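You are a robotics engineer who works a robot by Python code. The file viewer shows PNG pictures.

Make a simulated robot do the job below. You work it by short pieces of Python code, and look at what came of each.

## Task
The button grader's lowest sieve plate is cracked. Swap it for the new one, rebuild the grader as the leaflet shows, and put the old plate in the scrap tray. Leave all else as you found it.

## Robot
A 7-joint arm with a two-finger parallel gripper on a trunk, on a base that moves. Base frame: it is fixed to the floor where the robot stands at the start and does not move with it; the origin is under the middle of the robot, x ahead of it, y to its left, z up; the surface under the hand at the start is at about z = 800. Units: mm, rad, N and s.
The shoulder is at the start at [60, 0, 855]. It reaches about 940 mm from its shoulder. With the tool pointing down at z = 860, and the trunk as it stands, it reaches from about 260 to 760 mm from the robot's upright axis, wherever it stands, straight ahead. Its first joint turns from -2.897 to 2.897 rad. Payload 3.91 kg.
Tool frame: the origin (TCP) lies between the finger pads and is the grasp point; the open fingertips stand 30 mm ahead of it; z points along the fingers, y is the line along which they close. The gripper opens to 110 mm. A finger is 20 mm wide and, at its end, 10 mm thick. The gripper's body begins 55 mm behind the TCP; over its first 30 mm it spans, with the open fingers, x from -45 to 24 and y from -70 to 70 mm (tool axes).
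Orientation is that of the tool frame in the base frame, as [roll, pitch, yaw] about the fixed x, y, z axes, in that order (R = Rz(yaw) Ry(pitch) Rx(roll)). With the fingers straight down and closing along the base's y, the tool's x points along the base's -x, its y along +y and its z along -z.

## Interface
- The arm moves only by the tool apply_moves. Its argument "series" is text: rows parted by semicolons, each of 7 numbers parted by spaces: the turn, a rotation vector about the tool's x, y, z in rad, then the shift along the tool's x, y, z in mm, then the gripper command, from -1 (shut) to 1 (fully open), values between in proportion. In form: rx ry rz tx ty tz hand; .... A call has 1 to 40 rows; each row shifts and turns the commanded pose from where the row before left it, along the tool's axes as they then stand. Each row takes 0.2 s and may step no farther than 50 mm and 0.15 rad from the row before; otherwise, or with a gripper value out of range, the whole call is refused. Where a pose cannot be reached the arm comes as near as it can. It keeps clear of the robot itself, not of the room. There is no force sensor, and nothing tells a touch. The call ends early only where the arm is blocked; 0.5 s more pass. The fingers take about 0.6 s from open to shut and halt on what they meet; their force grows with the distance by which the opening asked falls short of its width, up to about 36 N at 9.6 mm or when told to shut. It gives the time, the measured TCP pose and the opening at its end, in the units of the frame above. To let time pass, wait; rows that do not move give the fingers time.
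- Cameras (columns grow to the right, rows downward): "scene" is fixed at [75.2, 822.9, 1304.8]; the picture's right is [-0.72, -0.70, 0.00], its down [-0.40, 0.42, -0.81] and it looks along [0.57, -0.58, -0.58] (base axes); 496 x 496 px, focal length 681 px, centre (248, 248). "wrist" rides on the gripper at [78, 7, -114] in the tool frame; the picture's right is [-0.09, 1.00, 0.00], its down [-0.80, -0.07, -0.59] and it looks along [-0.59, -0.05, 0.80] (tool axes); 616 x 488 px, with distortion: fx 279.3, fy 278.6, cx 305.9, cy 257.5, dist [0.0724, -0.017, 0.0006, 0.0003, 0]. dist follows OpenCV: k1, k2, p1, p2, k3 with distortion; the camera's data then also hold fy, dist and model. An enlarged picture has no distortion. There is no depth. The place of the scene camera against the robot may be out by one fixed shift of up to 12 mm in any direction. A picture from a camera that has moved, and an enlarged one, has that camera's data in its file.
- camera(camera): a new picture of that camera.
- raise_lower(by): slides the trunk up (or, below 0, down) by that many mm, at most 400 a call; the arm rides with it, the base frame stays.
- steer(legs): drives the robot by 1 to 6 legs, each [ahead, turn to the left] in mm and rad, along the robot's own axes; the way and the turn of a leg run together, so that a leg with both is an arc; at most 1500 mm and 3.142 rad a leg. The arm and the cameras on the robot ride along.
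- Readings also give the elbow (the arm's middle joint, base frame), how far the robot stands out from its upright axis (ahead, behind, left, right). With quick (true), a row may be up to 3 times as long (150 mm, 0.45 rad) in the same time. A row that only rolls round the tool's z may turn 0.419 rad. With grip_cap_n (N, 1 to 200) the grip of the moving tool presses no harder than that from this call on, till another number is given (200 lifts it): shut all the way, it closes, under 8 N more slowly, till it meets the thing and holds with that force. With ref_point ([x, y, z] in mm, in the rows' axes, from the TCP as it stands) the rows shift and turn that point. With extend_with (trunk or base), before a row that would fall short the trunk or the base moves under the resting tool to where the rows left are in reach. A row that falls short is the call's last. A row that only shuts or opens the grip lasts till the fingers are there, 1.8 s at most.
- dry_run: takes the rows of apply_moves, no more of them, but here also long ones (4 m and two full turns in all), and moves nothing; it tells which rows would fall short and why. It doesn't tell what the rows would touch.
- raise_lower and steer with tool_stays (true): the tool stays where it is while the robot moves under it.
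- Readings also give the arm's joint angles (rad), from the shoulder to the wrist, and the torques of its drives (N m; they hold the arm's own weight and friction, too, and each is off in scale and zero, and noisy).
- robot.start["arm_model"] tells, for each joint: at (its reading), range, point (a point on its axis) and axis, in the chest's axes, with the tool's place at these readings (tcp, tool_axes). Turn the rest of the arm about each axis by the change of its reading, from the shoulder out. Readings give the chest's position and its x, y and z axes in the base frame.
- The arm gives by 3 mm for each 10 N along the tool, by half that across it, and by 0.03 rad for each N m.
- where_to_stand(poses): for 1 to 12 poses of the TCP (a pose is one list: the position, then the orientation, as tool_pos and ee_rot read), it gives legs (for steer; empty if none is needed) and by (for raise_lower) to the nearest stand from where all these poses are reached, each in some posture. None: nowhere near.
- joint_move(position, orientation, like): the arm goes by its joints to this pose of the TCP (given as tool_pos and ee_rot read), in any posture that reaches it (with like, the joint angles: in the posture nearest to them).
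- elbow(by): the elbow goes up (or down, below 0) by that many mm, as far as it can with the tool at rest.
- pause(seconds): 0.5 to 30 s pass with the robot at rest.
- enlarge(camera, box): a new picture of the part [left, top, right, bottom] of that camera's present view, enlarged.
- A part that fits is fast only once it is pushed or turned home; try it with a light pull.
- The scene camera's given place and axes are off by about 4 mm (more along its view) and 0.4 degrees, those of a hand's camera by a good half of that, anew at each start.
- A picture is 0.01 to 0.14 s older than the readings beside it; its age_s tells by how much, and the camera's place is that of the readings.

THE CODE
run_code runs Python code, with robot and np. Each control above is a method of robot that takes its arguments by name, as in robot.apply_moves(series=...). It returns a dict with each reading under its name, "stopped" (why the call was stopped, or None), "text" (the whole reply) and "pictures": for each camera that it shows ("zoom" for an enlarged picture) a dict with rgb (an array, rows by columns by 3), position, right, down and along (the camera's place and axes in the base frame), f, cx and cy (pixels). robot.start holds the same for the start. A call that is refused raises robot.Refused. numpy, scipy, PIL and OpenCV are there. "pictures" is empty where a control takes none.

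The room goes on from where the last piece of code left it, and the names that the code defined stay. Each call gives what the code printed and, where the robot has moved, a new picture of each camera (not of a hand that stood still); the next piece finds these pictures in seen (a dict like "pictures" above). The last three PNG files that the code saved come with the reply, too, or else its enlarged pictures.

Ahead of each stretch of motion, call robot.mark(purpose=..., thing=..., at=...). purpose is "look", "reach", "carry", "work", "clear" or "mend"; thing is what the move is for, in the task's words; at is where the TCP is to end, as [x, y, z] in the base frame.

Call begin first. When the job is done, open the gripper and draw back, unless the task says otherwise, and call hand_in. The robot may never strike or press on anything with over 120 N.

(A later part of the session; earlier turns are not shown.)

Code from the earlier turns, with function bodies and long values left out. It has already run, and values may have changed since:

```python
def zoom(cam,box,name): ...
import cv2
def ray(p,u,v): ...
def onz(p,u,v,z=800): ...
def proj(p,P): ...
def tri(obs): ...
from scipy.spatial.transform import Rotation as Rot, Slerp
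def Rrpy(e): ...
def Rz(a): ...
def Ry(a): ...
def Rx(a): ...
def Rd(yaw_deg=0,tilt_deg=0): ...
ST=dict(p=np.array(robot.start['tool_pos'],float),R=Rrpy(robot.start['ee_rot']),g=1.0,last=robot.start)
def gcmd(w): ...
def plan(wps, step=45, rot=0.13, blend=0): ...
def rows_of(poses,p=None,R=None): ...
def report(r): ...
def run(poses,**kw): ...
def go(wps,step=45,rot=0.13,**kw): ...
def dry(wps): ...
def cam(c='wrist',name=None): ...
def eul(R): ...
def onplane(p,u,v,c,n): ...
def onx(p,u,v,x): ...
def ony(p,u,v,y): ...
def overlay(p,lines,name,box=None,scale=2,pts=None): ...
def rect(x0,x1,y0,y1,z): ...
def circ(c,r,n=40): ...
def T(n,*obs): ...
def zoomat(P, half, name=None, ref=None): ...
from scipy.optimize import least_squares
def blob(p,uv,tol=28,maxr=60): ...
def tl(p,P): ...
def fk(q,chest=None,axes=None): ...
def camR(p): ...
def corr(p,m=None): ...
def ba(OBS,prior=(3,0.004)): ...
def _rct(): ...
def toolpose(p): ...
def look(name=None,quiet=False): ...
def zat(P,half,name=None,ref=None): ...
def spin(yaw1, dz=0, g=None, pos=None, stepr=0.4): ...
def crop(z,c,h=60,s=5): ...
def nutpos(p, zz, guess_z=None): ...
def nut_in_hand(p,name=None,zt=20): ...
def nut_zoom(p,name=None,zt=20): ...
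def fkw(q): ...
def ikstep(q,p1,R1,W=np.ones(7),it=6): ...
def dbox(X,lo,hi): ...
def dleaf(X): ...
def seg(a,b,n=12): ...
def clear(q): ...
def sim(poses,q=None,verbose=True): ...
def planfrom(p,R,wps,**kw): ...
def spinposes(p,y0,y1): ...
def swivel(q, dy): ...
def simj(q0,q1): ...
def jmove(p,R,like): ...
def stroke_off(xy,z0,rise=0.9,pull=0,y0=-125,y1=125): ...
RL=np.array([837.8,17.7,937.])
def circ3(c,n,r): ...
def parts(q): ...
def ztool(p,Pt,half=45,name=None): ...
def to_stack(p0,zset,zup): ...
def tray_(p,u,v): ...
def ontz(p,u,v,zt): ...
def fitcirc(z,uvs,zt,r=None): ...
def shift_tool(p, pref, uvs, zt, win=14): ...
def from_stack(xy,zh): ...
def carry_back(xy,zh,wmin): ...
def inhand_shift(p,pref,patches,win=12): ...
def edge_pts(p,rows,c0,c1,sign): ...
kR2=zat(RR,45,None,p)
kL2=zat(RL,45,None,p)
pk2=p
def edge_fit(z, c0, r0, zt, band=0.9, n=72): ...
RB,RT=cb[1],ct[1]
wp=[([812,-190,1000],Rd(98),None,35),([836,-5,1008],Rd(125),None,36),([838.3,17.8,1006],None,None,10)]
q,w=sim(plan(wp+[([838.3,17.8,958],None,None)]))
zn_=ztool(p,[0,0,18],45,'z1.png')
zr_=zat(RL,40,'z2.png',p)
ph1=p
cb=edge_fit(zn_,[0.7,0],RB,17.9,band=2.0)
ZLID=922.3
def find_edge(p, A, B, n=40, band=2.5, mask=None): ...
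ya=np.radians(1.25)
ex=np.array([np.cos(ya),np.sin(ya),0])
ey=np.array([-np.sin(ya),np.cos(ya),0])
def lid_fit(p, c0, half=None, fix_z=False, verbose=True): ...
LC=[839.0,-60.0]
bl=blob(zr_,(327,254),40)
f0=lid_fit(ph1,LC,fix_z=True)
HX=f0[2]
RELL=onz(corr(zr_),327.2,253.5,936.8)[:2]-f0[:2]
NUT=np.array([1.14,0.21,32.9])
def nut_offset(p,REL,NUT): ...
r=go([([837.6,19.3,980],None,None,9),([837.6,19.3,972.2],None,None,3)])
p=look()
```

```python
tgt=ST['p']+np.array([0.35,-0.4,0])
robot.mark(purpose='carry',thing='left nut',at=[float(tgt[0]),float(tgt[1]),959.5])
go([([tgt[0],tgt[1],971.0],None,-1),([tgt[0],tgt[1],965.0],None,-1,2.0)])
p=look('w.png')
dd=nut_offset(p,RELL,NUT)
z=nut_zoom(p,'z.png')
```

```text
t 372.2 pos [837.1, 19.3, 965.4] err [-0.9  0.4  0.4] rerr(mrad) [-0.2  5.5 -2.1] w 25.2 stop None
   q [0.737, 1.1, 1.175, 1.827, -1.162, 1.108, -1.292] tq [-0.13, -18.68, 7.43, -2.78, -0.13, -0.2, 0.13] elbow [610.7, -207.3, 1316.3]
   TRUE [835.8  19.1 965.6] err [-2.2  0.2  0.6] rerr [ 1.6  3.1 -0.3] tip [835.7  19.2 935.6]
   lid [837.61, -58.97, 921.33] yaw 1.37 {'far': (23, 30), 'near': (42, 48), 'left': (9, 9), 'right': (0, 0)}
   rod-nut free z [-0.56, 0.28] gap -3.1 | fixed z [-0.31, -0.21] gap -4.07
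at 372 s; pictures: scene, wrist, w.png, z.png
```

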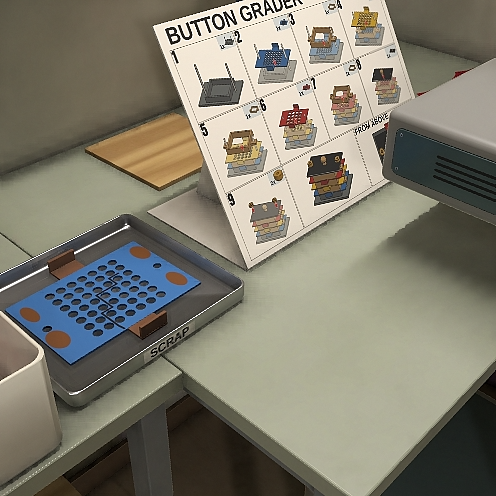

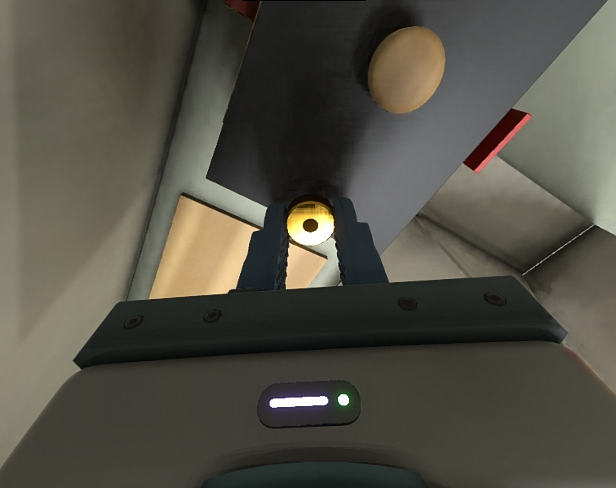

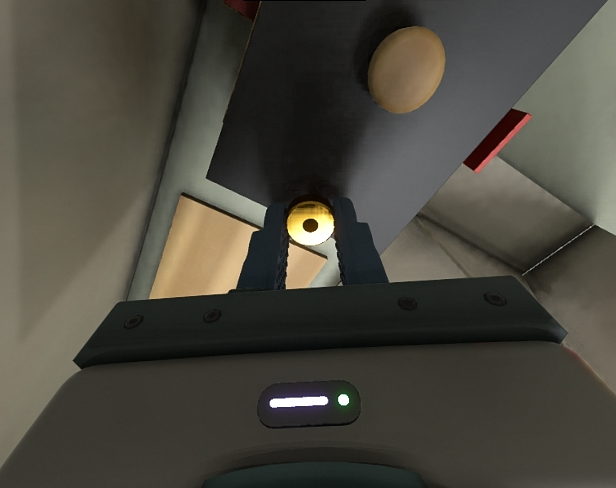

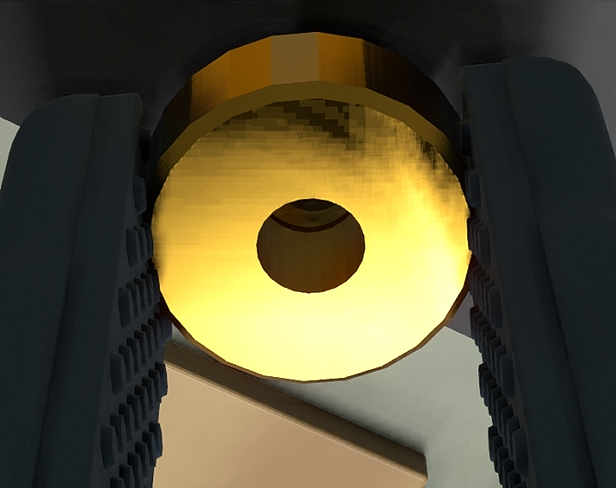

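```python
go([([tgt[0],tgt[1],959.0],None,-1,2.0)])
p=look()
dd=nut_offset(p,RELL,NUT)
z=nut_zoom(p,'z.png')
```

```text
t 373.1 pos [838.5, 19.1, 959.7] err [0.5 0.2 0.7] rerr(mrad) [ 3.2  4.2 -1.1] w 25.2 stop None
   q [0.731, 1.107, 1.164, 1.827, -1.169, 1.098, -1.288] tq [0.42, -19.07, 7.39, -4.32, -0.58, -0.18, 0.07] elbow [611.5, -206.9, 1311.0]
   TRUE [836.3  18.2 961.3] err [-1.6 -0.7  2.3] rerr [3.8 5.5 0.1] tip [836.2  18.4 931.3]
   lid [838.67, -60.11, 923.13] yaw 1.27 {'far': (26, 30), 'near': (43, 50), 'left': (9, 9), 'right': (0, 0)}
   rod-nut free z [-0.02, -0.06] gap -9.26 | fixed z [-0.24, 0.38] gap -8.43
at 373 s; pictures: scene, wrist, z.png
```

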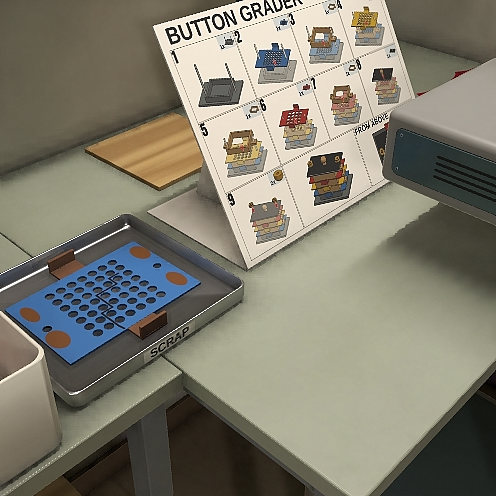

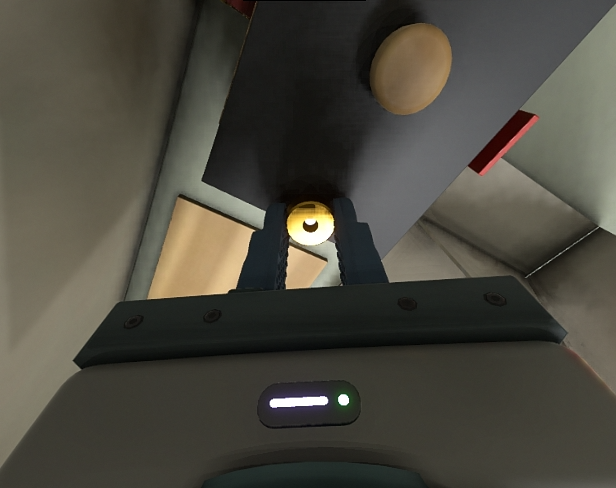

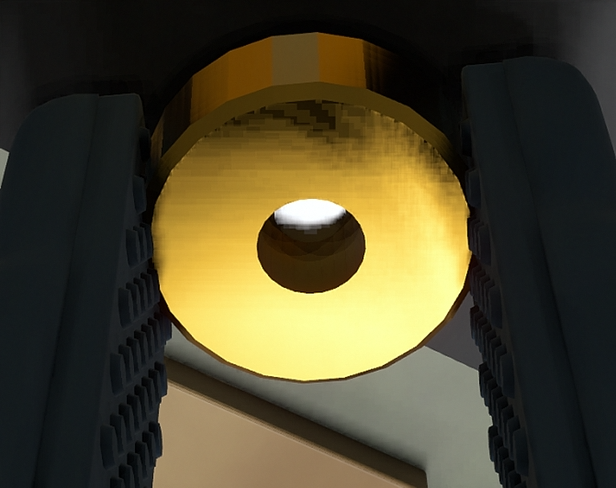

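```python
robot.mark(purpose='work',thing='left nut',at=[float(tgt[0]),float(tgt[1]),956.8])
q,w=sim(spinposes(ST['p'],125,-125),verbose=False);print(w);assert w['shelf'][0]>25
go([([tgt[0],tgt[1],957.7],None,-1,2.0)])
pa=look();za=nut_zoom(pa,'za.png')
r=spin(-125,dz=-0.9,pos=[838.3,18.4,956.8])
pb=look();zb=nut_zoom(pb,'zb.png')
```

```text
{'shelf': (69, 'fore', 12), 'brk': (145, 'fore', 12), 'brk2': (136, 'wrist', 12), 'leaf': (57, 'cam', 5), 'back': (37, 'cam', 12), 'side': (241, 'elb', 0), 'chest': (293, 'elb', 0)}
t 373.3 pos [838.5, 19.1, 959.7] err [0.5 0.2 2. ] rerr(mrad) [ 3.2  4.2 -1.1] w 25.2 stop None
   q [0.731, 1.108, 1.162, 1.827, -1.169, 1.098, -1.288] tq [-0.07, -18.67, 6.26, -2.99, -0.54, -0.35, 0.12] elbow [611.5, -206.9, 1311.0]
   TRUE [836.4  18.3 961.3] err [-1.6 -0.6  3.6] rerr [ 4.   5.4 -0.2] tip [836.2  18.4 931.3]
t 375.9 pos [838.5, 18.1, 958.1] err [ 0.2 -0.3  1.3] rerr(mrad) [-2.6 -0.2 -2.9] w 25.2 stop None
   q [0.206, 0.71, 0.33, 1.831, -0.356, 0.66, 2.513] tq [-0.08, -18.43, 1.14, -6.21, -0.09, -0.9, 0.11] elbow [605.5, -46.1, 1420.7]
   TRUE [837.4  17.4 959.4] err [-0.9 -1.   2.6] rerr [-2.  -0.5 -2.1] tip [837.4  17.4 929.4]
at 376 s; pictures: scene, wrist, za.png, zb.png
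```

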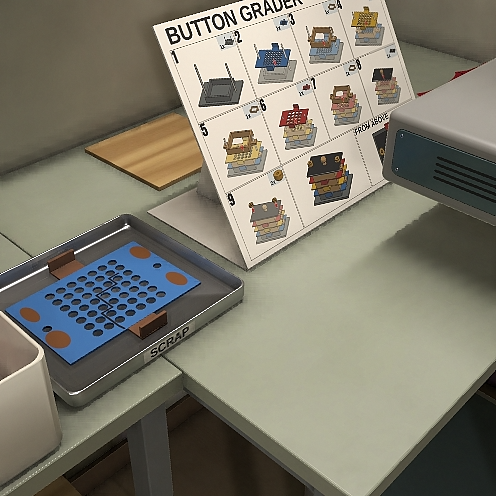

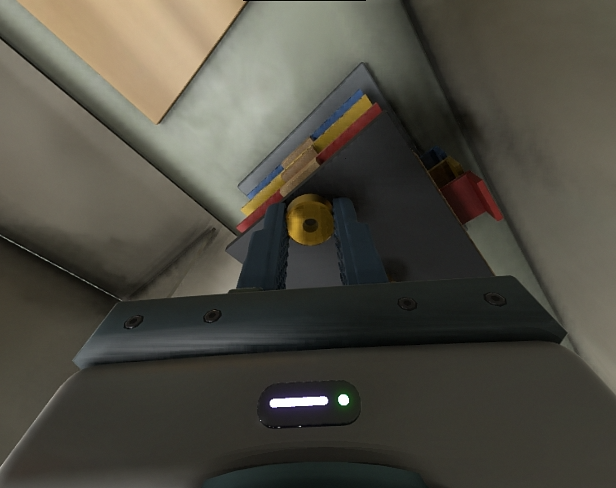

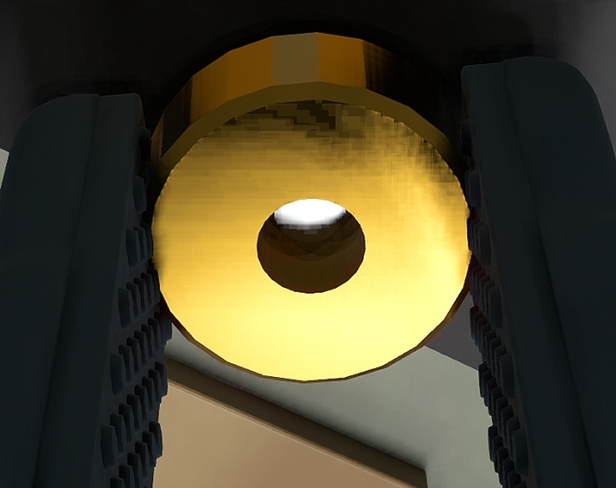

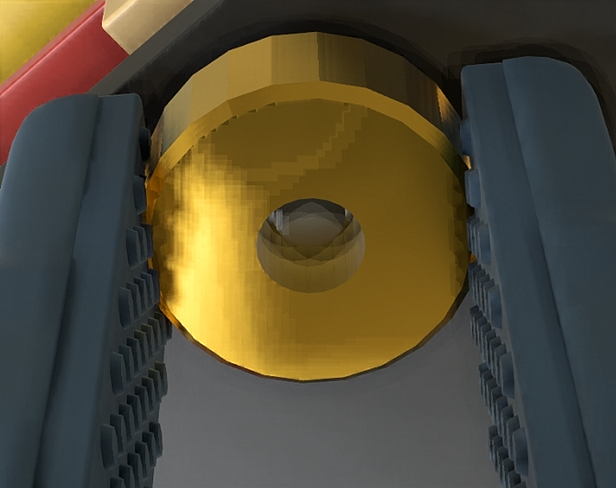

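```python
def rod_px(z):
    # lower edge of the rod's white end in the enlarged picture, against the bore's edges
    im=z['rgb'].astype(float)
    return im
def stroke_on(xy,z0,sink=0.9,y0=125,y1=-125,cap=None,names=(None,None),stepr=0.40):
    run([(ST['p'].copy(),ST['R'],gcmd(36))])
    q,w=sim(spinposes(ST['p'],ST['yaw'],y0),verbose=False);assert w['shelf'][0]>25,w
    spin(y0,pos=[xy[0],xy[1],z0])
    if cap: go([(None,None,-1)],grip_cap_n=cap)
    else: go([(None,None,-1)])
    assert 22<ST['last']['width']<28
    pa=look(quiet=True);za=nut_zoom(pa,names[0])
    q,w=sim(spinposes(ST['p'],y0,y1),verbose=False);assert w['shelf'][0]>25,w
    r=spin(y1,dz=-sink,stepr=stepr)
    pb=look();zb=nut_zoom(pb,names[1])
    print('   shelf',w['shelf'],'tq7',r['joint torques'][6])
    return pa,za,pb,zb
o2=stroke_on([838.3,18.4],957.6,names=('za.png','zb.png'))
```

```text
t 376.5 pos [839.1, 17.5, 957.6] err [ 0.8 -0.9  0.8] rerr(mrad) [-5.3  3.   0.1] w 36.0 stop None
   q [0.204, 0.714, 0.328, 1.827, -0.358, 0.66, 2.51] tq [0.0, -19.39, 2.13, -4.48, -0.02, -0.19, 0.06] elbow [607.3, -47.9, 1417.2]
t 379.3 pos [839.5, 17.2, 959.0] err [ 1.2 -1.2  1.4] rerr(mrad) [2.4 3.6 0.9] w 36.0 stop None
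   q [0.733, 1.11, 1.161, 1.826, -1.173, 1.096, -1.292] tq [-0.67, -18.46, 7.23, -2.93, 0.01, -0.23, 0.02] elbow [613.1, -210.4, 1310.0]
t 379.8 pos [839.6, 17.1, 958.7] err [ 1.3 -1.3  1.1] rerr(mrad) [2.4 3.6 2.9] w 26.9 stop None
   q [0.733, 1.11, 1.161, 1.826, -1.173, 1.096, -1.293] tq [-0.06, -19.09, 7.47, -2.52, 0.02, -0.22, 0.11] elbow [613.1, -210.4, 1310.0]
t 382.6 pos [840.3, 20.3, 957.6] err [2.  1.9 0.9] rerr(mrad) [ 6.2  0.1 -5.9] w 26.9 stop None
   q [0.208, 0.714, 0.332, 1.831, -0.347, 0.654, 2.508] tq [1.66, -20.76, -0.38, -4.85, -0.53, 0.16, 0.1] elbow [605.3, -45.6, 1419.5]
   TRUE [838.2  21.4 956.7] err [-0.1  3.  -0. ] rerr [ 6.5 -0.7 -6.6] tip [838.2  21.6 926.7]
   shelf (69, 'fore', 12) tq7 0.1
at 383 s; pictures: scene, wrist, za.png, zb.png
```

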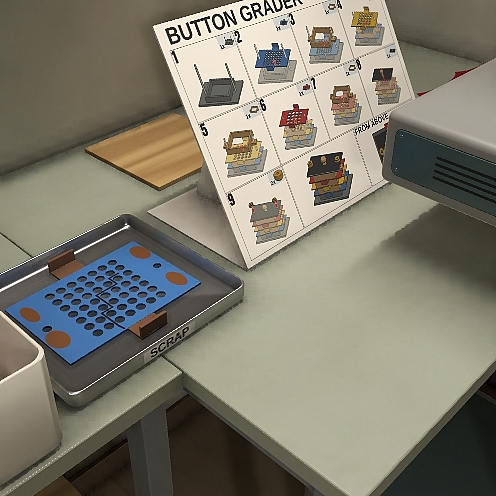

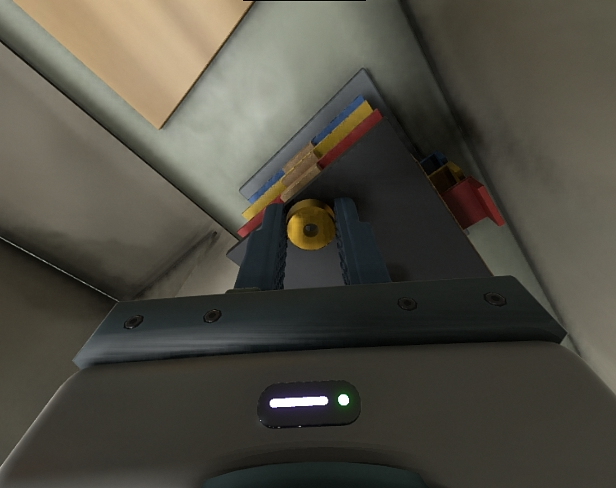

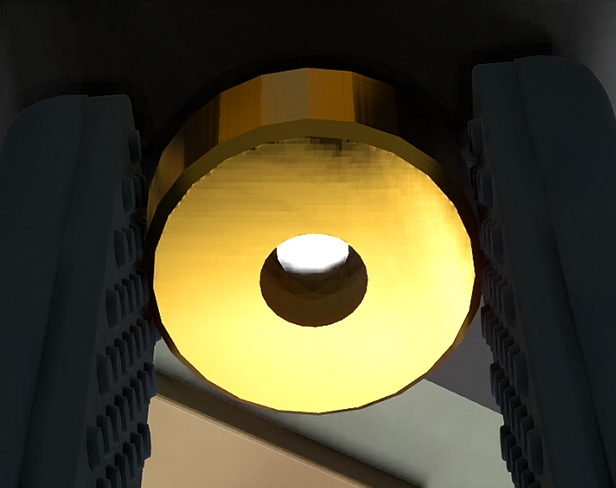

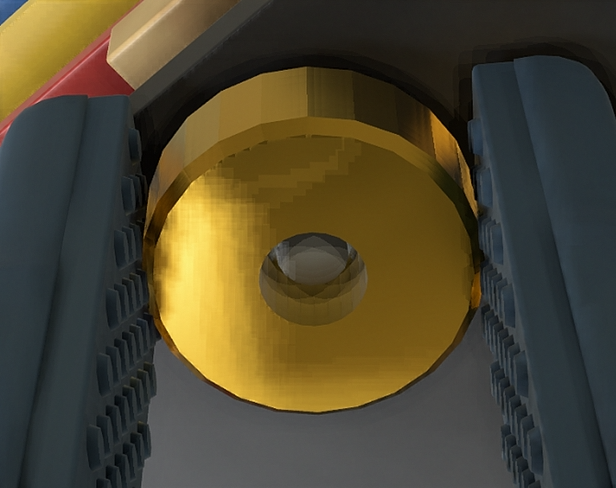

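```python
print(RB)
pa,za,pb,zb=o2
print(pa['tp'],pb['tp'])
f=lid_fit(pa,LC,half=(HX,92.0),fix_z=True)
print(f,f[:2]+RELL)
```

```text
4.314
[837.5  18.4 958.1] [838.2  21.4 956.7]
   lid [838.58, -58.21, 61.04] yaw 1.34 {'far': (23, 30), 'near': (44, 49), 'left': (9, 9), 'right': (0, 0)}
[838.6 -58.2  61.    0. ] [836.5  19.2]
at 383 s; pictures: none, as the robot has not moved
```

```python
def nut_in_tool(z,zt0=16.5,verbose=True):
    # bore + top rim; height from the rim's known radius
    im=z['rgb']
    best=None
    for c0 in ([0.5,0],[-1,0],[2,0],[0.5,1.2],[0.5,-1.2],[-2.5,0]):
        try: c,r,res=edge_fit(z,c0,RB,zt0,band=1.3)
        except Exception as e: continue
        sc=res+0.3*abs(r-RB)
        if best is None or sc<best[0]: best=(sc,c,r,res)
    c=best[1]
    c2,r2,res2=edge_fit(z,c,RTOP,zt0,band=0.5)
    if verbose: print('bore',np.round(c,2).tolist(),best[2:],'rim',np.round(c2,2).tolist(),r2,res2)
    return c,best[2],c2,r2
for k in ('tp','tR'): print(k in z, k in za)
for rr in (12.0,12.5,13,13.5):
    print(rr,edge_fit(z,[1.14,0.21],rr,17.9,band=0.5))
print(edge_fit(z,[1.14,0.21],RB,17.9,band=1))
```

```text
True True
True True
12.0 (array([1.1, 0.2]), 12.791, 0.046)
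12.5 (array([1.1, 0.2]), 12.793, 0.039)
13 (array([1.1, 0.2]), 12.795, 0.042)
13.5 (array([1.9, 0.3]), 13.493, 0.097)
(array([1.1, 0.2]), 4.325, 0.012)
at 383 s; pictures: none, as the robot has not moved
```

```python
RTOP=12.793
def nut3d(p,z,zt0=16.5,verbose=True):
    zt=zt0
    best=None
    for c0 in ([0.5,0],[-1,0],[2,0],[0.5,1.2],[0.5,-1.2],[-2.5,0]):
        c,r,res=edge_fit(z,c0,RB,zt,band=1.3);sc=res+0.3*abs(r-RB)
        if best is None or sc<best[0]: best=(sc,c,r,res)
    c=best[1]
    cz=corr(z);cp=z['tR'].T@(np.array(cz['position'])-z['tp'])
    for it in range(3):
        c2,r2,res2=edge_fit(z,c,RTOP,zt,band=0.45)
        k=RTOP/r2
        P=cp+k*(np.array([c2[0],c2[1],zt])-cp);c,zt=P[:2],P[2]
    W=p['tp']+p['tR']@P
    if verbose: print('   nut top in tool',np.round(P,2).tolist(),'res',res2,'r',r2,'world',np.round(W,2).tolist())
    return P,W
nut3d(pa,za);nut3d(pb,zb);nut3d(p,z,17.9)
```

```text
nut top in tool [-1.32, 0.24, 16.65] res 0.031 r 12.798 world [836.52, 19.34, 941.46]
   nut top in tool [-1.09, 0.22, 16.48] res 0.025 r 12.793 world [837.72, 20.51, 940.2]
   nut top in tool [1.11, 0.23, 17.9] res 0.047 r 12.798 world [836.69, 17.27, 943.37]
at 383 s; pictures: none, as the robot has not moved
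```

```python
def stroke_on(xy,z0,xy1,sink=0.9,y0=125,y1=-125,cap=None,names=(None,None),stepr=0.40):
    run([(ST['p'].copy(),ST['R'],gcmd(36))])
    q,w=sim(spinposes(ST['p'],ST['yaw'],y0),verbose=False);assert w['shelf'][0]>25,w
    spin(y0,pos=[xy[0],xy[1],z0])
    if cap: go([(None,None,-1)],grip_cap_n=cap)
    else: go([(None,None,-1)])
    assert 22<ST['last']['width']<29
    pa=look(quiet=True);za=nut_zoom(pa,names[0]);P,W=nut3d(pa,za)
    q,w=sim(spinposes(ST['p'],y0,y1),verbose=False);assert w['shelf'][0]>25,w
    r=spin(y1,pos=[xy1[0],xy1[1],z0-sink],stepr=stepr)
    pb=look();zb=nut_zoom(pb,names[1])
    print('   shelf',w['shelf'],'tq7',r['joint torques'][6])
    return pa,za,pb,zb
o3=stroke_on([837.4,19.6],957.0,[838.4,18.4],names=('za.png','zb.png'))
```

```text
t 383.3 pos [839.3, 17.0, 957.6] err [ 1.  -1.4  0.9] rerr(mrad) [ 3.7  1.8 -2.9] w 35.9 stop None
   q [0.206, 0.716, 0.33, 1.826, -0.349, 0.66, 2.503] tq [-0.6, -19.03, 1.82, -4.9, 0.03, -0.14, 0.07] elbow [603.2, -48.6, 1416.2]
t 386.1 pos [837.4, 18.4, 956.6] err [ 0.  -1.2 -0.4] rerr(mrad) [0.5 1.1 3.9] w 35.9 stop None
   q [0.733, 1.117, 1.168, 1.834, -1.189, 1.098, -1.279] tq [0.36, -18.81, 7.28, -2.74, -0.03, -0.2, 0.06] elbow [615.2, -210.4, 1308.1]
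t 386.6 pos [837.4, 18.6, 956.8] err [ 0.  -1.  -0.2] rerr(mrad) [0.5 1.1 3.9] w 25.7 stop None
   q [0.733, 1.115, 1.166, 1.834, -1.189, 1.098, -1.279] tq [0.2, -18.49, 7.28, -2.43, 0.08, -0.03, 0.09] elbow [614.8, -209.1, 1311.6]
   nut top in tool [1.36, 0.22, 16.42] res 0.026 r 12.785 world [836.12, 18.13, 939.8]
t 389.2 pos [838.8, 18.3, 955.0] err [ 0.4 -0.1 -1.1] rerr(mrad) [ 4.6 -3.9 -3.9] w 25.2 stop None
   q [0.227, 0.719, 0.353, 1.834, -0.377, 0.653, 2.525] tq [0.78, -18.64, 0.3, -4.83, -0.34, -0.4, 0.14] elbow [604.7, -53.8, 1417.5]
   TRUE [836.5  17.3 956.8] err [-1.9 -1.1  0.7] rerr [ 3.5 -1.3 -2.9] tip [836.6  17.4 926.8]
   shelf (71, 'fore', 12) tq7 0.14
at 389 s; pictures: scene, wrist, za.png, zb.png
```

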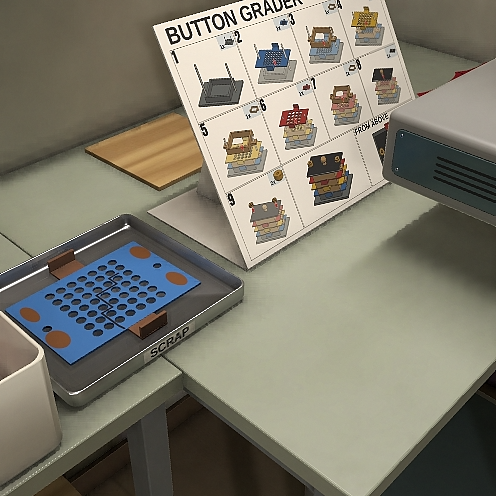

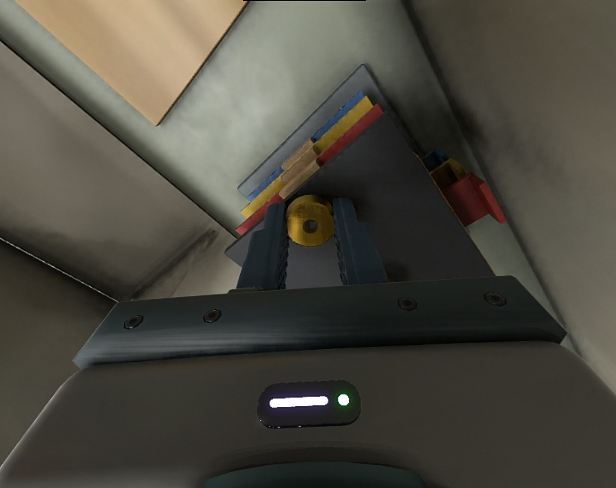

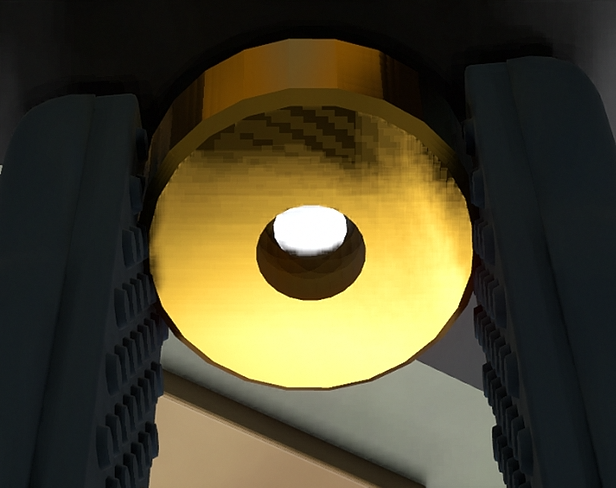

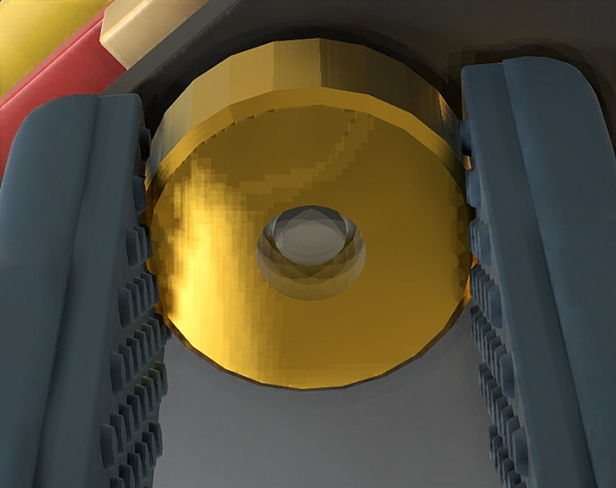

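```python
o4=stroke_on([837.6,19.3],956.8,[838.4,18.4],names=('za.png','zb.png'))
```

```text
t 390.5 pos [839.0, 18.3, 955.8] err [ 0.6 -0.1 -0.3] rerr(mrad) [ 4.6 -3.9 -3.9] w 36.0 stop None
   q [0.225, 0.721, 0.351, 1.829, -0.377, 0.654, 2.525] tq [-0.41, -18.91, 1.95, -4.83, 0.07, -0.11, 0.11] elbow [607.0, -53.0, 1417.6]
t 393.2 pos [838.0, 18.3, 955.6] err [ 0.4 -1.  -1.2] rerr(mrad) [-1.   4.9  7.9] w 36.0 stop None
   q [0.737, 1.124, 1.176, 1.829, -1.19, 1.112, -1.286] tq [-0.41, -18.5, 7.4, -2.65, -0.03, -0.21, 0.1] elbow [614.6, -208.9, 1304.7]
t 393.7 pos [838.3, 18.4, 955.3] err [ 0.7 -0.9 -1.5] rerr(mrad) [ 0.4  4.7 -0.1] w 26.7 stop None
   q [0.737, 1.122, 1.173, 1.829, -1.189, 1.108, -1.279] tq [-0.13, -19.05, 7.49, -2.19, 0.05, -0.16, 0.13] elbow [614.6, -208.9, 1304.7]
   nut top in tool [-0.04, 0.24, 16.16] res 0.031 r 12.797 world [836.66, 17.21, 939.17]
t 396.3 pos [838.0, 19.9, 955.4] err [-0.4  1.5 -0.5] rerr(mrad) [ 4.2 -1.  -1.9] w 26.7 stop None
   q [0.232, 0.724, 0.365, 1.831, -0.389, 0.658, 2.538] tq [0.34, -21.68, 1.16, -6.36, -0.31, -0.6, 0.13] elbow [608.2, -55.8, 1416.3]
   TRUE [838.7  19.1 954.3] err [ 0.3  0.7 -1.6] rerr [ 3.5 -0.1 -2.5] tip [838.7  19.2 924.3]
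   shelf (72, 'fore', 12) tq7 0.13
at 396 s; pictures: scene, wrist, za.png, zb.png
```

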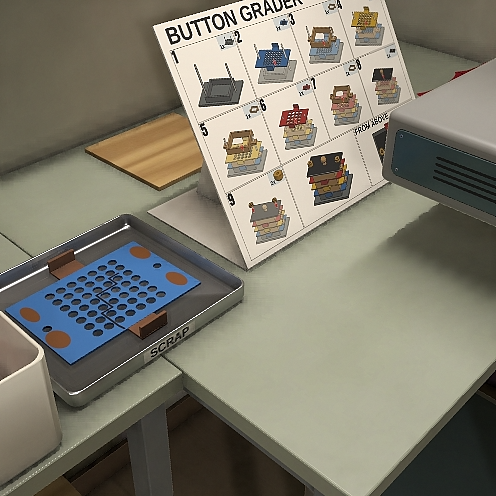

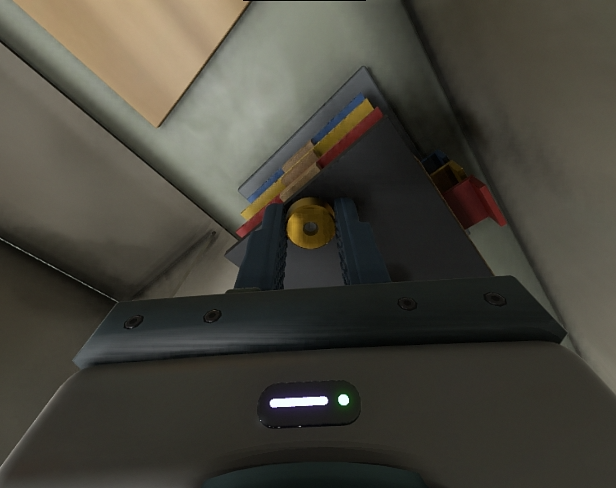

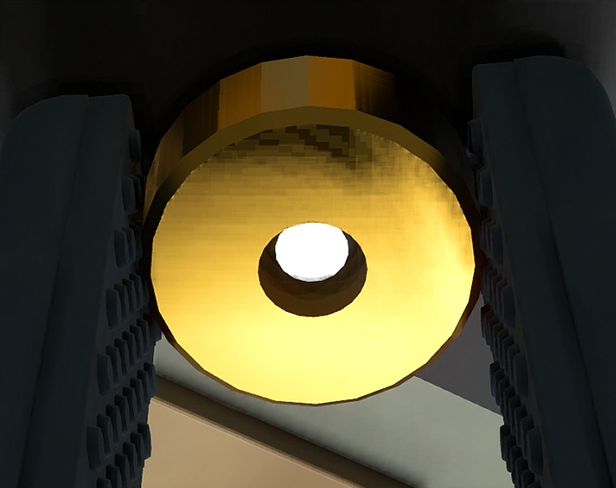

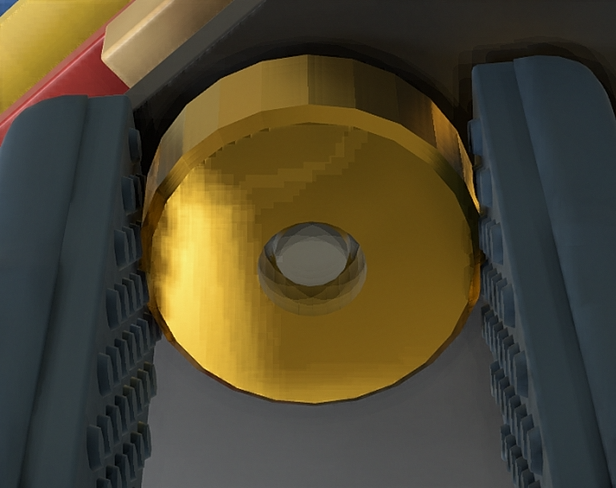

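```python
def rod_depth(p,z,P=None,verbose=True):
    if P is None: P,W=nut3d(p,z,verbose=False)
    im=cv2.GaussianBlur(z['rgb'].astype(np.float32),(0,0),0.8);cz=corr(z);out=[]
    for dep in np.arange(-1,5,0.05):
        best=0
        for r in (2.85,2.95,3.05):
            a=np.linspace(0,2*np.pi,90,endpoint=False);v=[]
            for rr in (r-0.12,r+0.12):
                X=np.c_[P[0]+rr*np.cos(a),P[1]+rr*np.sin(a),np.full(90,P[2]+dep)]
                uv=proj(cz,z['tp']+X@z['tR'].T).astype(np.float32)
                v.append(cv2.remap(im,uv[None,:,0],uv[None,:,1],cv2.INTER_LINEAR)[0].mean(1))
            best=max(best,np.mean(v[0]-v[1]))
        out.append((best,dep))
    b=max(out)
    if verbose: print('   rod end below nut top',round(b[1],2),'score',round(float(b[0]),1))
    return b[1]
for o in (o2,o3,o4):
    rod_depth(o[0],o[1]);rod_depth(o[2],o[3])
def regrip(xy,z0,cap=None,y0=125):
    run([(ST['p'].copy(),ST['R'],gcmd(36))])
    q,w=sim(spinposes(ST['p'],ST['yaw'],y0),verbose=False);assert w['shelf'][0]>25,w
    spin(y0,pos=[xy[0],xy[1],z0])
    if cap: go([(None,None,-1)],grip_cap_n=cap)
    else: go([(None,None,-1)])
    assert 22<ST['last']['width']<30
    pa=look(quiet=True);za=nut_zoom(pa,'za.png');P,W=nut3d(pa,za);dep=rod_depth(pa,za,P)
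    q,w=sim(spinposes(ST['p'],y0,-125),verbose=False);assert w['shelf'][0]>25,w
    return pa,za,dep
pa,za,dep=regrip([837.6,19.3],956.6,cap=20)
```

```text
rod end below nut top 4.95 score 38.1
   rod end below nut top 4.4 score 11.9
   rod end below nut top 4.05 score 70.8
   rod end below nut top 3.55 score 14.9
   rod end below nut top 3.25 score 129.5
   rod end below nut top 2.2 score 20.2
t 396.9 pos [839.4, 18.1, 955.4] err [ 1.  -0.3 -0.5] rerr(mrad) [ 4.2 -1.  -3.9] w 35.6 stop None
   q [0.232, 0.724, 0.365, 1.827, -0.387, 0.661, 2.538] tq [0.0, -18.98, 2.32, -4.34, -0.02, -0.14, 0.05] elbow [604.0, -53.4, 1413.7]
t 399.6 pos [837.9, 20.2, 957.7] err [0.3 0.9 1.1] rerr(mrad) [-0.4  4.1  0.9] w 35.6 stop None
   q [0.737, 1.122, 1.178, 1.829, -1.189, 1.112, -1.279] tq [-0.33, -19.09, 7.36, -2.32, 0.07, -0.23, 0.12] elbow [613.8, -210.4, 1306.8]
t 400.4 pos [837.5, 19.7, 957.6] err [-0.1  0.4  1. ] rerr(mrad) [-1.6  5.7  0.9] w 26.3 stop None
   q [0.735, 1.122, 1.176, 1.827, -1.187, 1.114, -1.279] tq [-0.87, -18.92, 8.12, -3.13, -0.02, -0.62, 0.12] elbow [611.6, -209.4, 1308.5]
   nut top in tool [1.21, 0.25, 19.39] res 0.028 r 12.791 world [837.65, 18.03, 937.62]
   rod end below nut top 2.35 score 177.3
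at 400 s; pictures: scene, wrist, za.png
```

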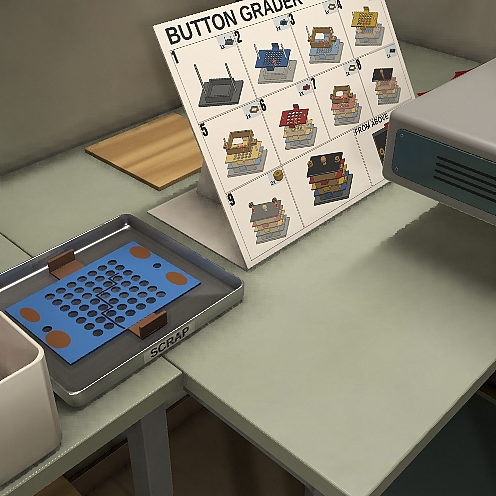

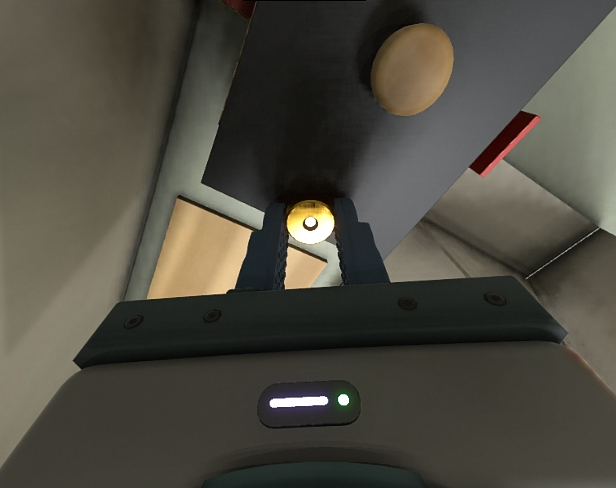

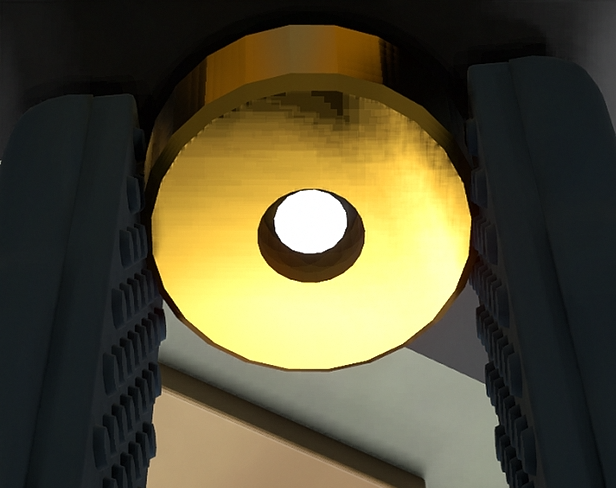

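```python
names=[]
for k,v in list(globals().items()):
    if isinstance(v,dict) and 'rgb' in v: names.append((k,v.get('f')))
    elif isinstance(v,(list,tuple)) and any(isinstance(x,dict) and 'rgb' in x for x in v): names.append((k,'list',len(v)))
print(names)
r=spin(-125,pos=[838.4,18.4,955.8])
pb=look();zb=nut_zoom(pb,'zb.png');rod_depth(pb,zb)
```

```text
[('p', 279.3), ('z1', 3976.0), ('z2', 3976.0), ('z3', 3976.0), ('S0', 681.4), ('W0', 279.3), ('W1', 279.3), ('S1', 681.4), ('a', 3976.0), ('W2', 279.3), ('g1', 771.4), ('t1', 712.5), ('t2', 556.4), ('z', 1894.6), ('g2', 807.8), ('g3', 1719.9), ('g4', 1077.4), ('W3', 279.3), ('S3', 681.4), ('h1', 1156.1), ('h2', 1235.0), ('h3', 1723.4), ('Wa', 279.3), ('a1', 1573.0), ('a2', 1598.7), ('Wb', 279.3), ('b1', 1569.5), ('f1', 864.8), ('c1', 1916.3), ('c2', 1918.4), ('c3', 1949.6), ('c4', 1607.5), ('d1', 1567.4), ('z0', 1568.8), ('z00', 1568.8), ('z01', 1567.4), ('o', 'list', 4), ('pa', 279.3), ('pb', 279.3), ('za', 1894.6), ('zb', 1894.6), ('zr', 1991.3), ('n1', 1718.1), ('e1', 1728.1), ('e2', 1433.5), ('O1', 279.3), ('o1', 789.6), ('o2', 'list', 4), ('o3', 'list', 4), ('Wv', 279.3), ('e3', 1725.3), ('n2', 1725.3), ('n1b', 1734.1), ('pz', 279.3), ('zL', 1228.0), ('zR', 1756.7), ('k1', 1723.9), ('pk', 279.3), ('kR', 1959.6), ('kL', 1915.5), ('pl0', 279.3), ('lidz0', 1965.1), ('pl1', 279.3), ('lidz1', 1963.3), ('Slid', 1536.2), ('plid_set', 279.3), ('Sw', 2599.7), ('plid_after', 279.3), ('pn', 279.3), ('np1', 1768.4), ('np2', 1752.2), ('np3', 1721.7), ('np4', 1725.2), ('s1', 597.6), ('s2', 867.1), ('s3', 2227.3), ('c1_', 631.6), ('c2_', 963.1), ('c3_', 2227.3), ('rd0', 1901.1), ('prd', 279.3), ('p2', 279.3), ('S', 681.4), ('zo', 1917.1), ('t3', 1299.9), ('t4', 1689.8), ('pn2', 279.3), ('zl', 1917.1), ('zR_', 2217.5), ('zL_',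 2168.8), ('zF_', 1979.5), ('zh', 2208.7), ('zh2', 2247.2), ('pref', 279.3), ('pg', 279.3), ('zl_', 2873.1), ('zl2', 2873.1), ('pic', 279.3), ('kR2', 1963.3), ('kL2', 1915.5), ('pk2', 279.3), ('zn_', 1915.5), ('zr_', 2149.3), ('ph1', 279.3), ('o4', 'list', 4)]
t 403.0 pos [838.9, 19.6, 957.9] err [0.5 1.2 2.1] rerr(mrad) [ 3.1  1.  -5.9] w 25.4 stop None
   q [0.239, 0.721, 0.374, 1.831, -0.394, 0.665, 2.543] tq [-0.31, -18.76, 1.43, -5.52, -0.24, -0.94, 0.13] elbow [605.5, -54.9, 1416.0]
   TRUE [838.2  18.6 955.6] err [-0.2  0.2 -0.2] rerr [ 1.9  0.2 -5.3] tip [838.2  18.7 925.6]
   rod end below nut top 1.55 score 29.9
at 403 s; pictures: scene, wrist, zb.png
```

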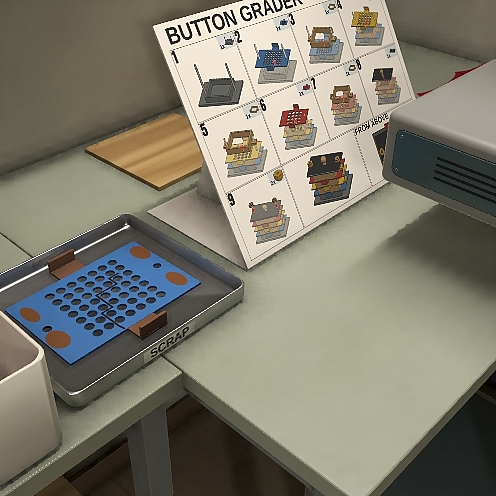

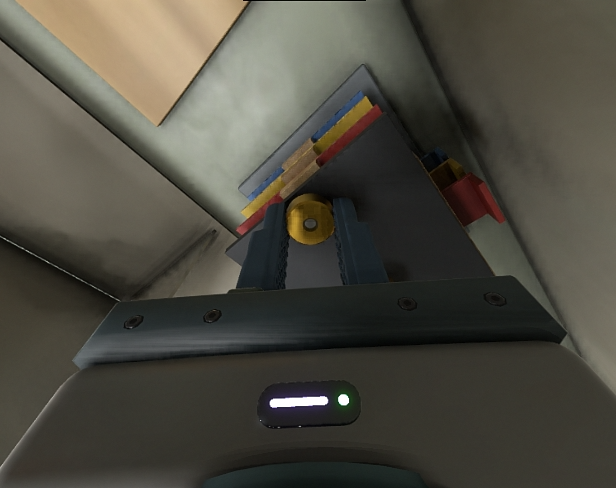

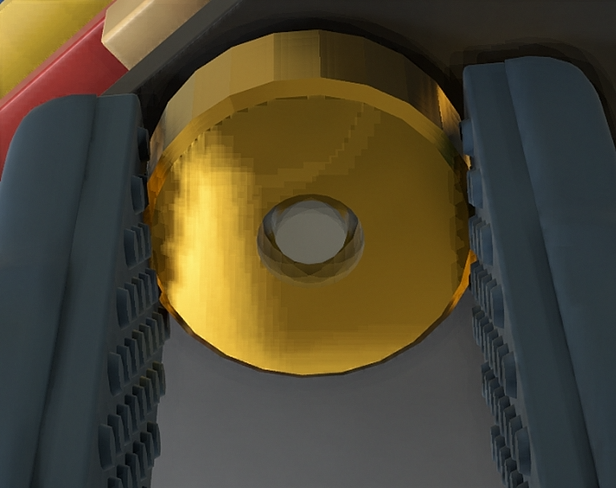

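```python
from PIL import Image
ims=[globals()[k]['rgb'] for k in ('a1','a2','b1','d1','z0','z00','z01','c4','c1')]
M=np.vstack([np.hstack(ims[i:i+3]) for i in (0,3,6)])
Image.fromarray(M).resize((1386,1098)).save('m.png')
print([(k,'tp' in globals()[k]) for k in ('a1','a2','b1','d1','z0','z00','z01','c4','c1')])
```

```text
[('a1', True), ('a2', True), ('b1', True), ('d1', True), ('z0', True), ('z00', True), ('z01', True), ('c4', True), ('c1', True)]
at 403 s; pictures: m.png
```

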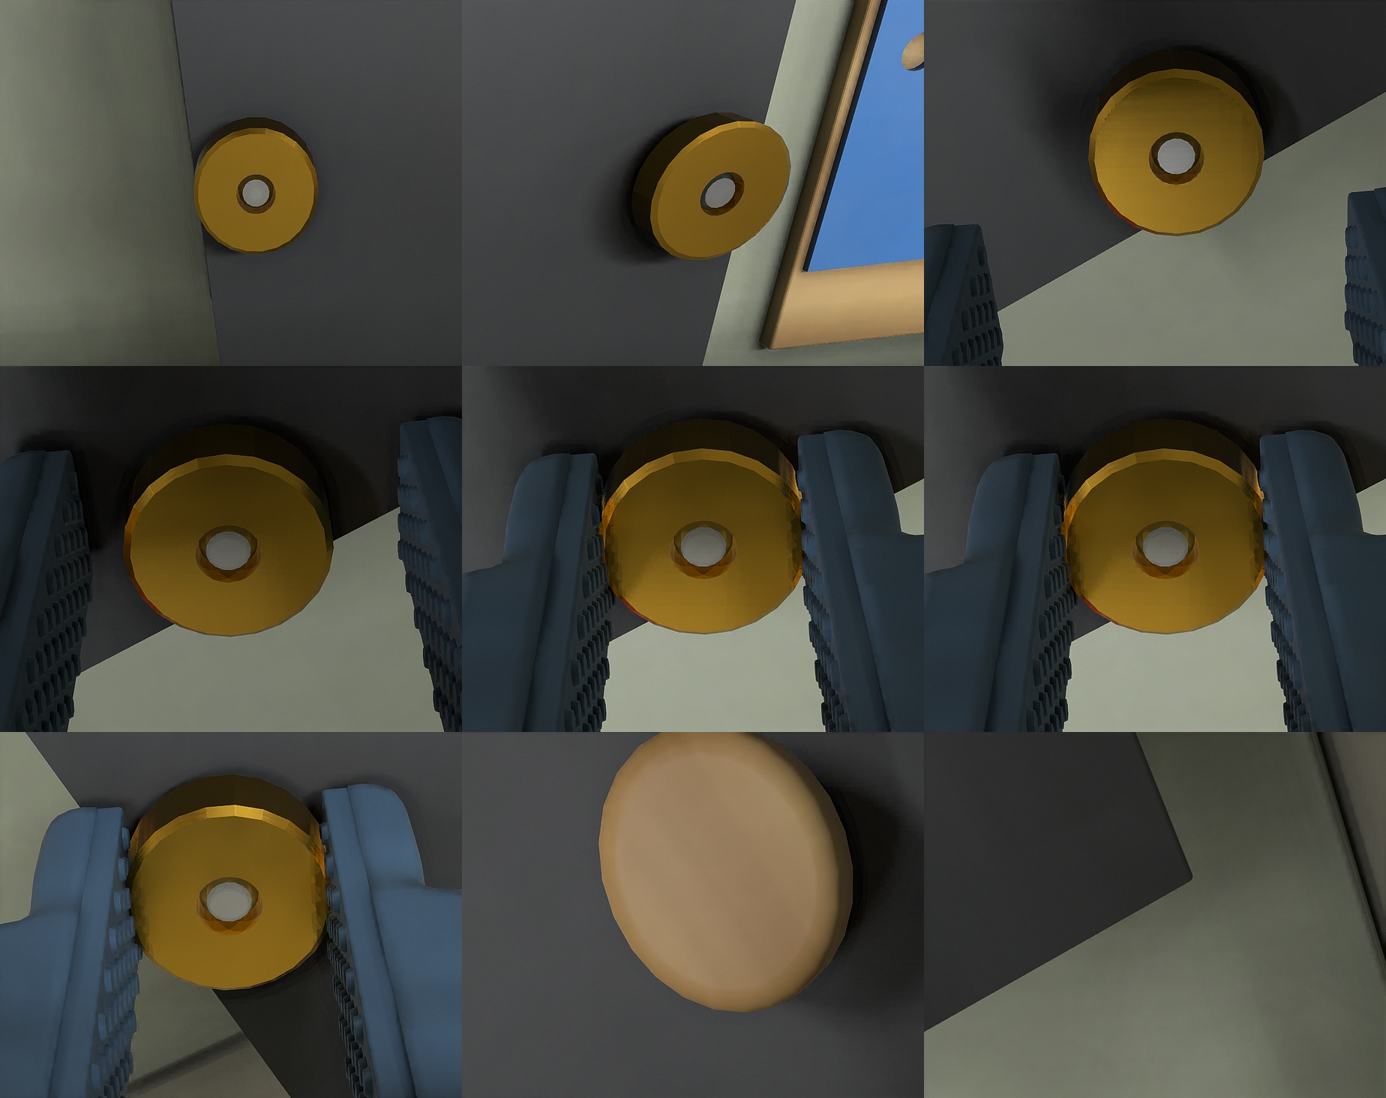

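```python
for k in ('d1','z0','z00','z01'):
    zz=globals()[k]
    try:
        P,W=nut3d(zz,zz,18.5);rod_depth(zz,zz,P)
    except Exception as e: print(k,e)
```

```text
nut top in tool [-0.93, -0.93, 17.78] res 0.069 r 12.798 world [840.87, -136.73, 938.59]
   rod end below nut top 1.15 score 32.2
   nut top in tool [1.2, 0.35, 16.96] res 0.08 r 12.803 world [842.25, -137.85, 937.81]
   rod end below nut top 1.2 score 30.3
   nut top in tool [1.2, 0.35, 16.96] res 0.08 r 12.803 world [842.25, -137.85, 937.81]
   rod end below nut top 1.2 score 30.3
   nut top in tool [-1.54, 0.08, 20.82] res 0.113 r 12.992 world [840.88, -137.97, 935.03]
   rod end below nut top 1.65 score 37.6
at 403 s; pictures: none, as the robot has not moved
```

```python
pa,za,dep=regrip([837.8,19.0],956.0,cap=20)
def tighten(first,xy1,step=20,lim=0.30,ymin=-125):
    y=first
    while True:
        fr=(125-y)/250
        r=spin(y,pos=[ST['p'][0]+(xy1[0]-ST['p'][0])*0.5,ST['p'][1]+(xy1[1]-ST['p'][1])*0.5,ST['p'][2]-0.87*(ST['yaw']-y)/250])
        er=Rot.from_matrix(Rrpy(r['ee_rot'])@ST['R'].T).as_rotvec()[2]*1000
        tq=r['joint torques'][6]
        print('>> yaw',y,'tq7',tq,'rz',round(er,1))
        if abs(tq)>lim or er>12 or y<=ymin: break
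        y=max(y-step,ymin)
    pb=look();zb=nut_zoom(pb,'zb.png');rod_depth(pb,zb)
    return pb,zb
pb,zb=tighten(56,[838.3,18.6],step=22,ymin=-32)
```

```text
t 403.9 pos [839.7, 16.3, 955.9] err [ 1.3 -2.1  0.1] rerr(mrad) [ 2.8 -1.2  1.1] w 36.4 stop None
   q [0.243, 0.724, 0.375, 1.827, -0.398, 0.665, 2.536] tq [-0.09, -19.68, 2.41, -4.4, -0.01, -0.17, 0.06] elbow [606.8, -56.6, 1415.2]
t 406.8 pos [839.1, 17.4, 956.7] err [ 1.3 -1.6  0.7] rerr(mrad) [-0.2  5.5  3.9] w 36.4 stop None
   q [0.737, 1.122, 1.176, 1.829, -1.19, 1.11, -1.279] tq [-0.25, -18.79, 7.76, -2.57, 0.1, -0.1, 0.06] elbow [613.8, -210.5, 1306.4]
t 407.7 pos [838.6, 17.8, 956.7] err [ 0.8 -1.2  0.7] rerr(mrad) [-0.2  5.5  3.9] w 27.2 stop None
   q [0.737, 1.122, 1.176, 1.831, -1.19, 1.108, -1.278] tq [-0.5, -18.68, 7.54, -2.64, 0.0, -0.15, 0.13] elbow [613.8, -210.5, 1306.4]
   nut top in tool [4.3, -0.88, 9.02] res 0.199 r 13.076 world [839.89, 15.82, 947.16]
   rod end below nut top 4.95 score 0.0
t 409.0 pos [839.2, 17.7, 956.4] err [ 1.2 -1.1  0.6] rerr(mrad) [ 6.2  0.2 -4.8] w 27.2 stop None
   q [0.672, 1.009, 1.033, 1.831, -1.061, 0.976, -0.138] tq [0.16, -18.08, 5.26, -3.44, -0.2, -0.24, 0.13] elbow [611.3, -182.2, 1339.6]
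>> yaw 56 tq7 0.13 rz -4.8
t 409.6 pos [839.5, 17.6, 956.3] err [ 1.3 -1.1  0.6] rerr(mrad) [ 1.9  3.7 -5.8] w 27.2 stop None
   q [0.637, 0.967, 0.974, 1.827, -1.0, 0.939, 0.211] tq [-0.18, -17.87, 5.23, -2.99, 0.0, -0.22, 0.1] elbow [612.2, -168.5, 1350.4]
>> yaw 34 tq7 0.1 rz -5.8
t 410.2 pos [839.5, 17.4, 956.2] err [ 1.3 -1.3  0.6] rerr(mrad) [ 1.  -1.8  0.2] w 27.2 stop None
   q [0.606, 0.929, 0.911, 1.833, -0.951, 0.888, 0.559] tq [0.8, -18.36, 3.71, -3.29, -0.3, 0.39, 0.13] elbow [610.8, -158.8, 1364.5]
>> yaw 12 tq7 0.13 rz 0.2
t 410.9 pos [837.2, 18.6, 956.2] err [-1.1 -0.   0.7] rerr(mrad) [ 2.4 -1.4 -7.1] w 27.2 stop None
   q [0.552, 0.878, 0.824, 1.833, -0.867, 0.834, 0.894] tq [0.46, -17.37, 3.37, -2.72, 0.18, 0.38, 0.13] elbow [612.1, -141.6, 1378.6]
>> yaw -10 tq7 0.13 rz -7.1
t 411.7 pos [837.1, 18.4, 956.1] err [-1.2 -0.2  0.6] rerr(mrad) [ 0.3 -2.5 -8.1] w 27.2 stop None
   q [0.506, 0.843, 0.754, 1.833, -0.796, 0.796, 1.23] tq [-0.18, -17.55, 3.59, -3.2, 0.18, -0.13, 0.14] elbow [607.7, -125.1, 1384.6]
>> yaw -32 tq7 0.14 rz -8.1
   TRUE [838.3  17.9 954.7] err [-0.  -0.7 -0.7] rerr [ 0.1 -0.5 -8.3] tip [838.3  17.9 924.7]
   rod end below nut top 1.0 score 60.2
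at 412 s; pictures: scene, wrist, za.png, zb.png
```

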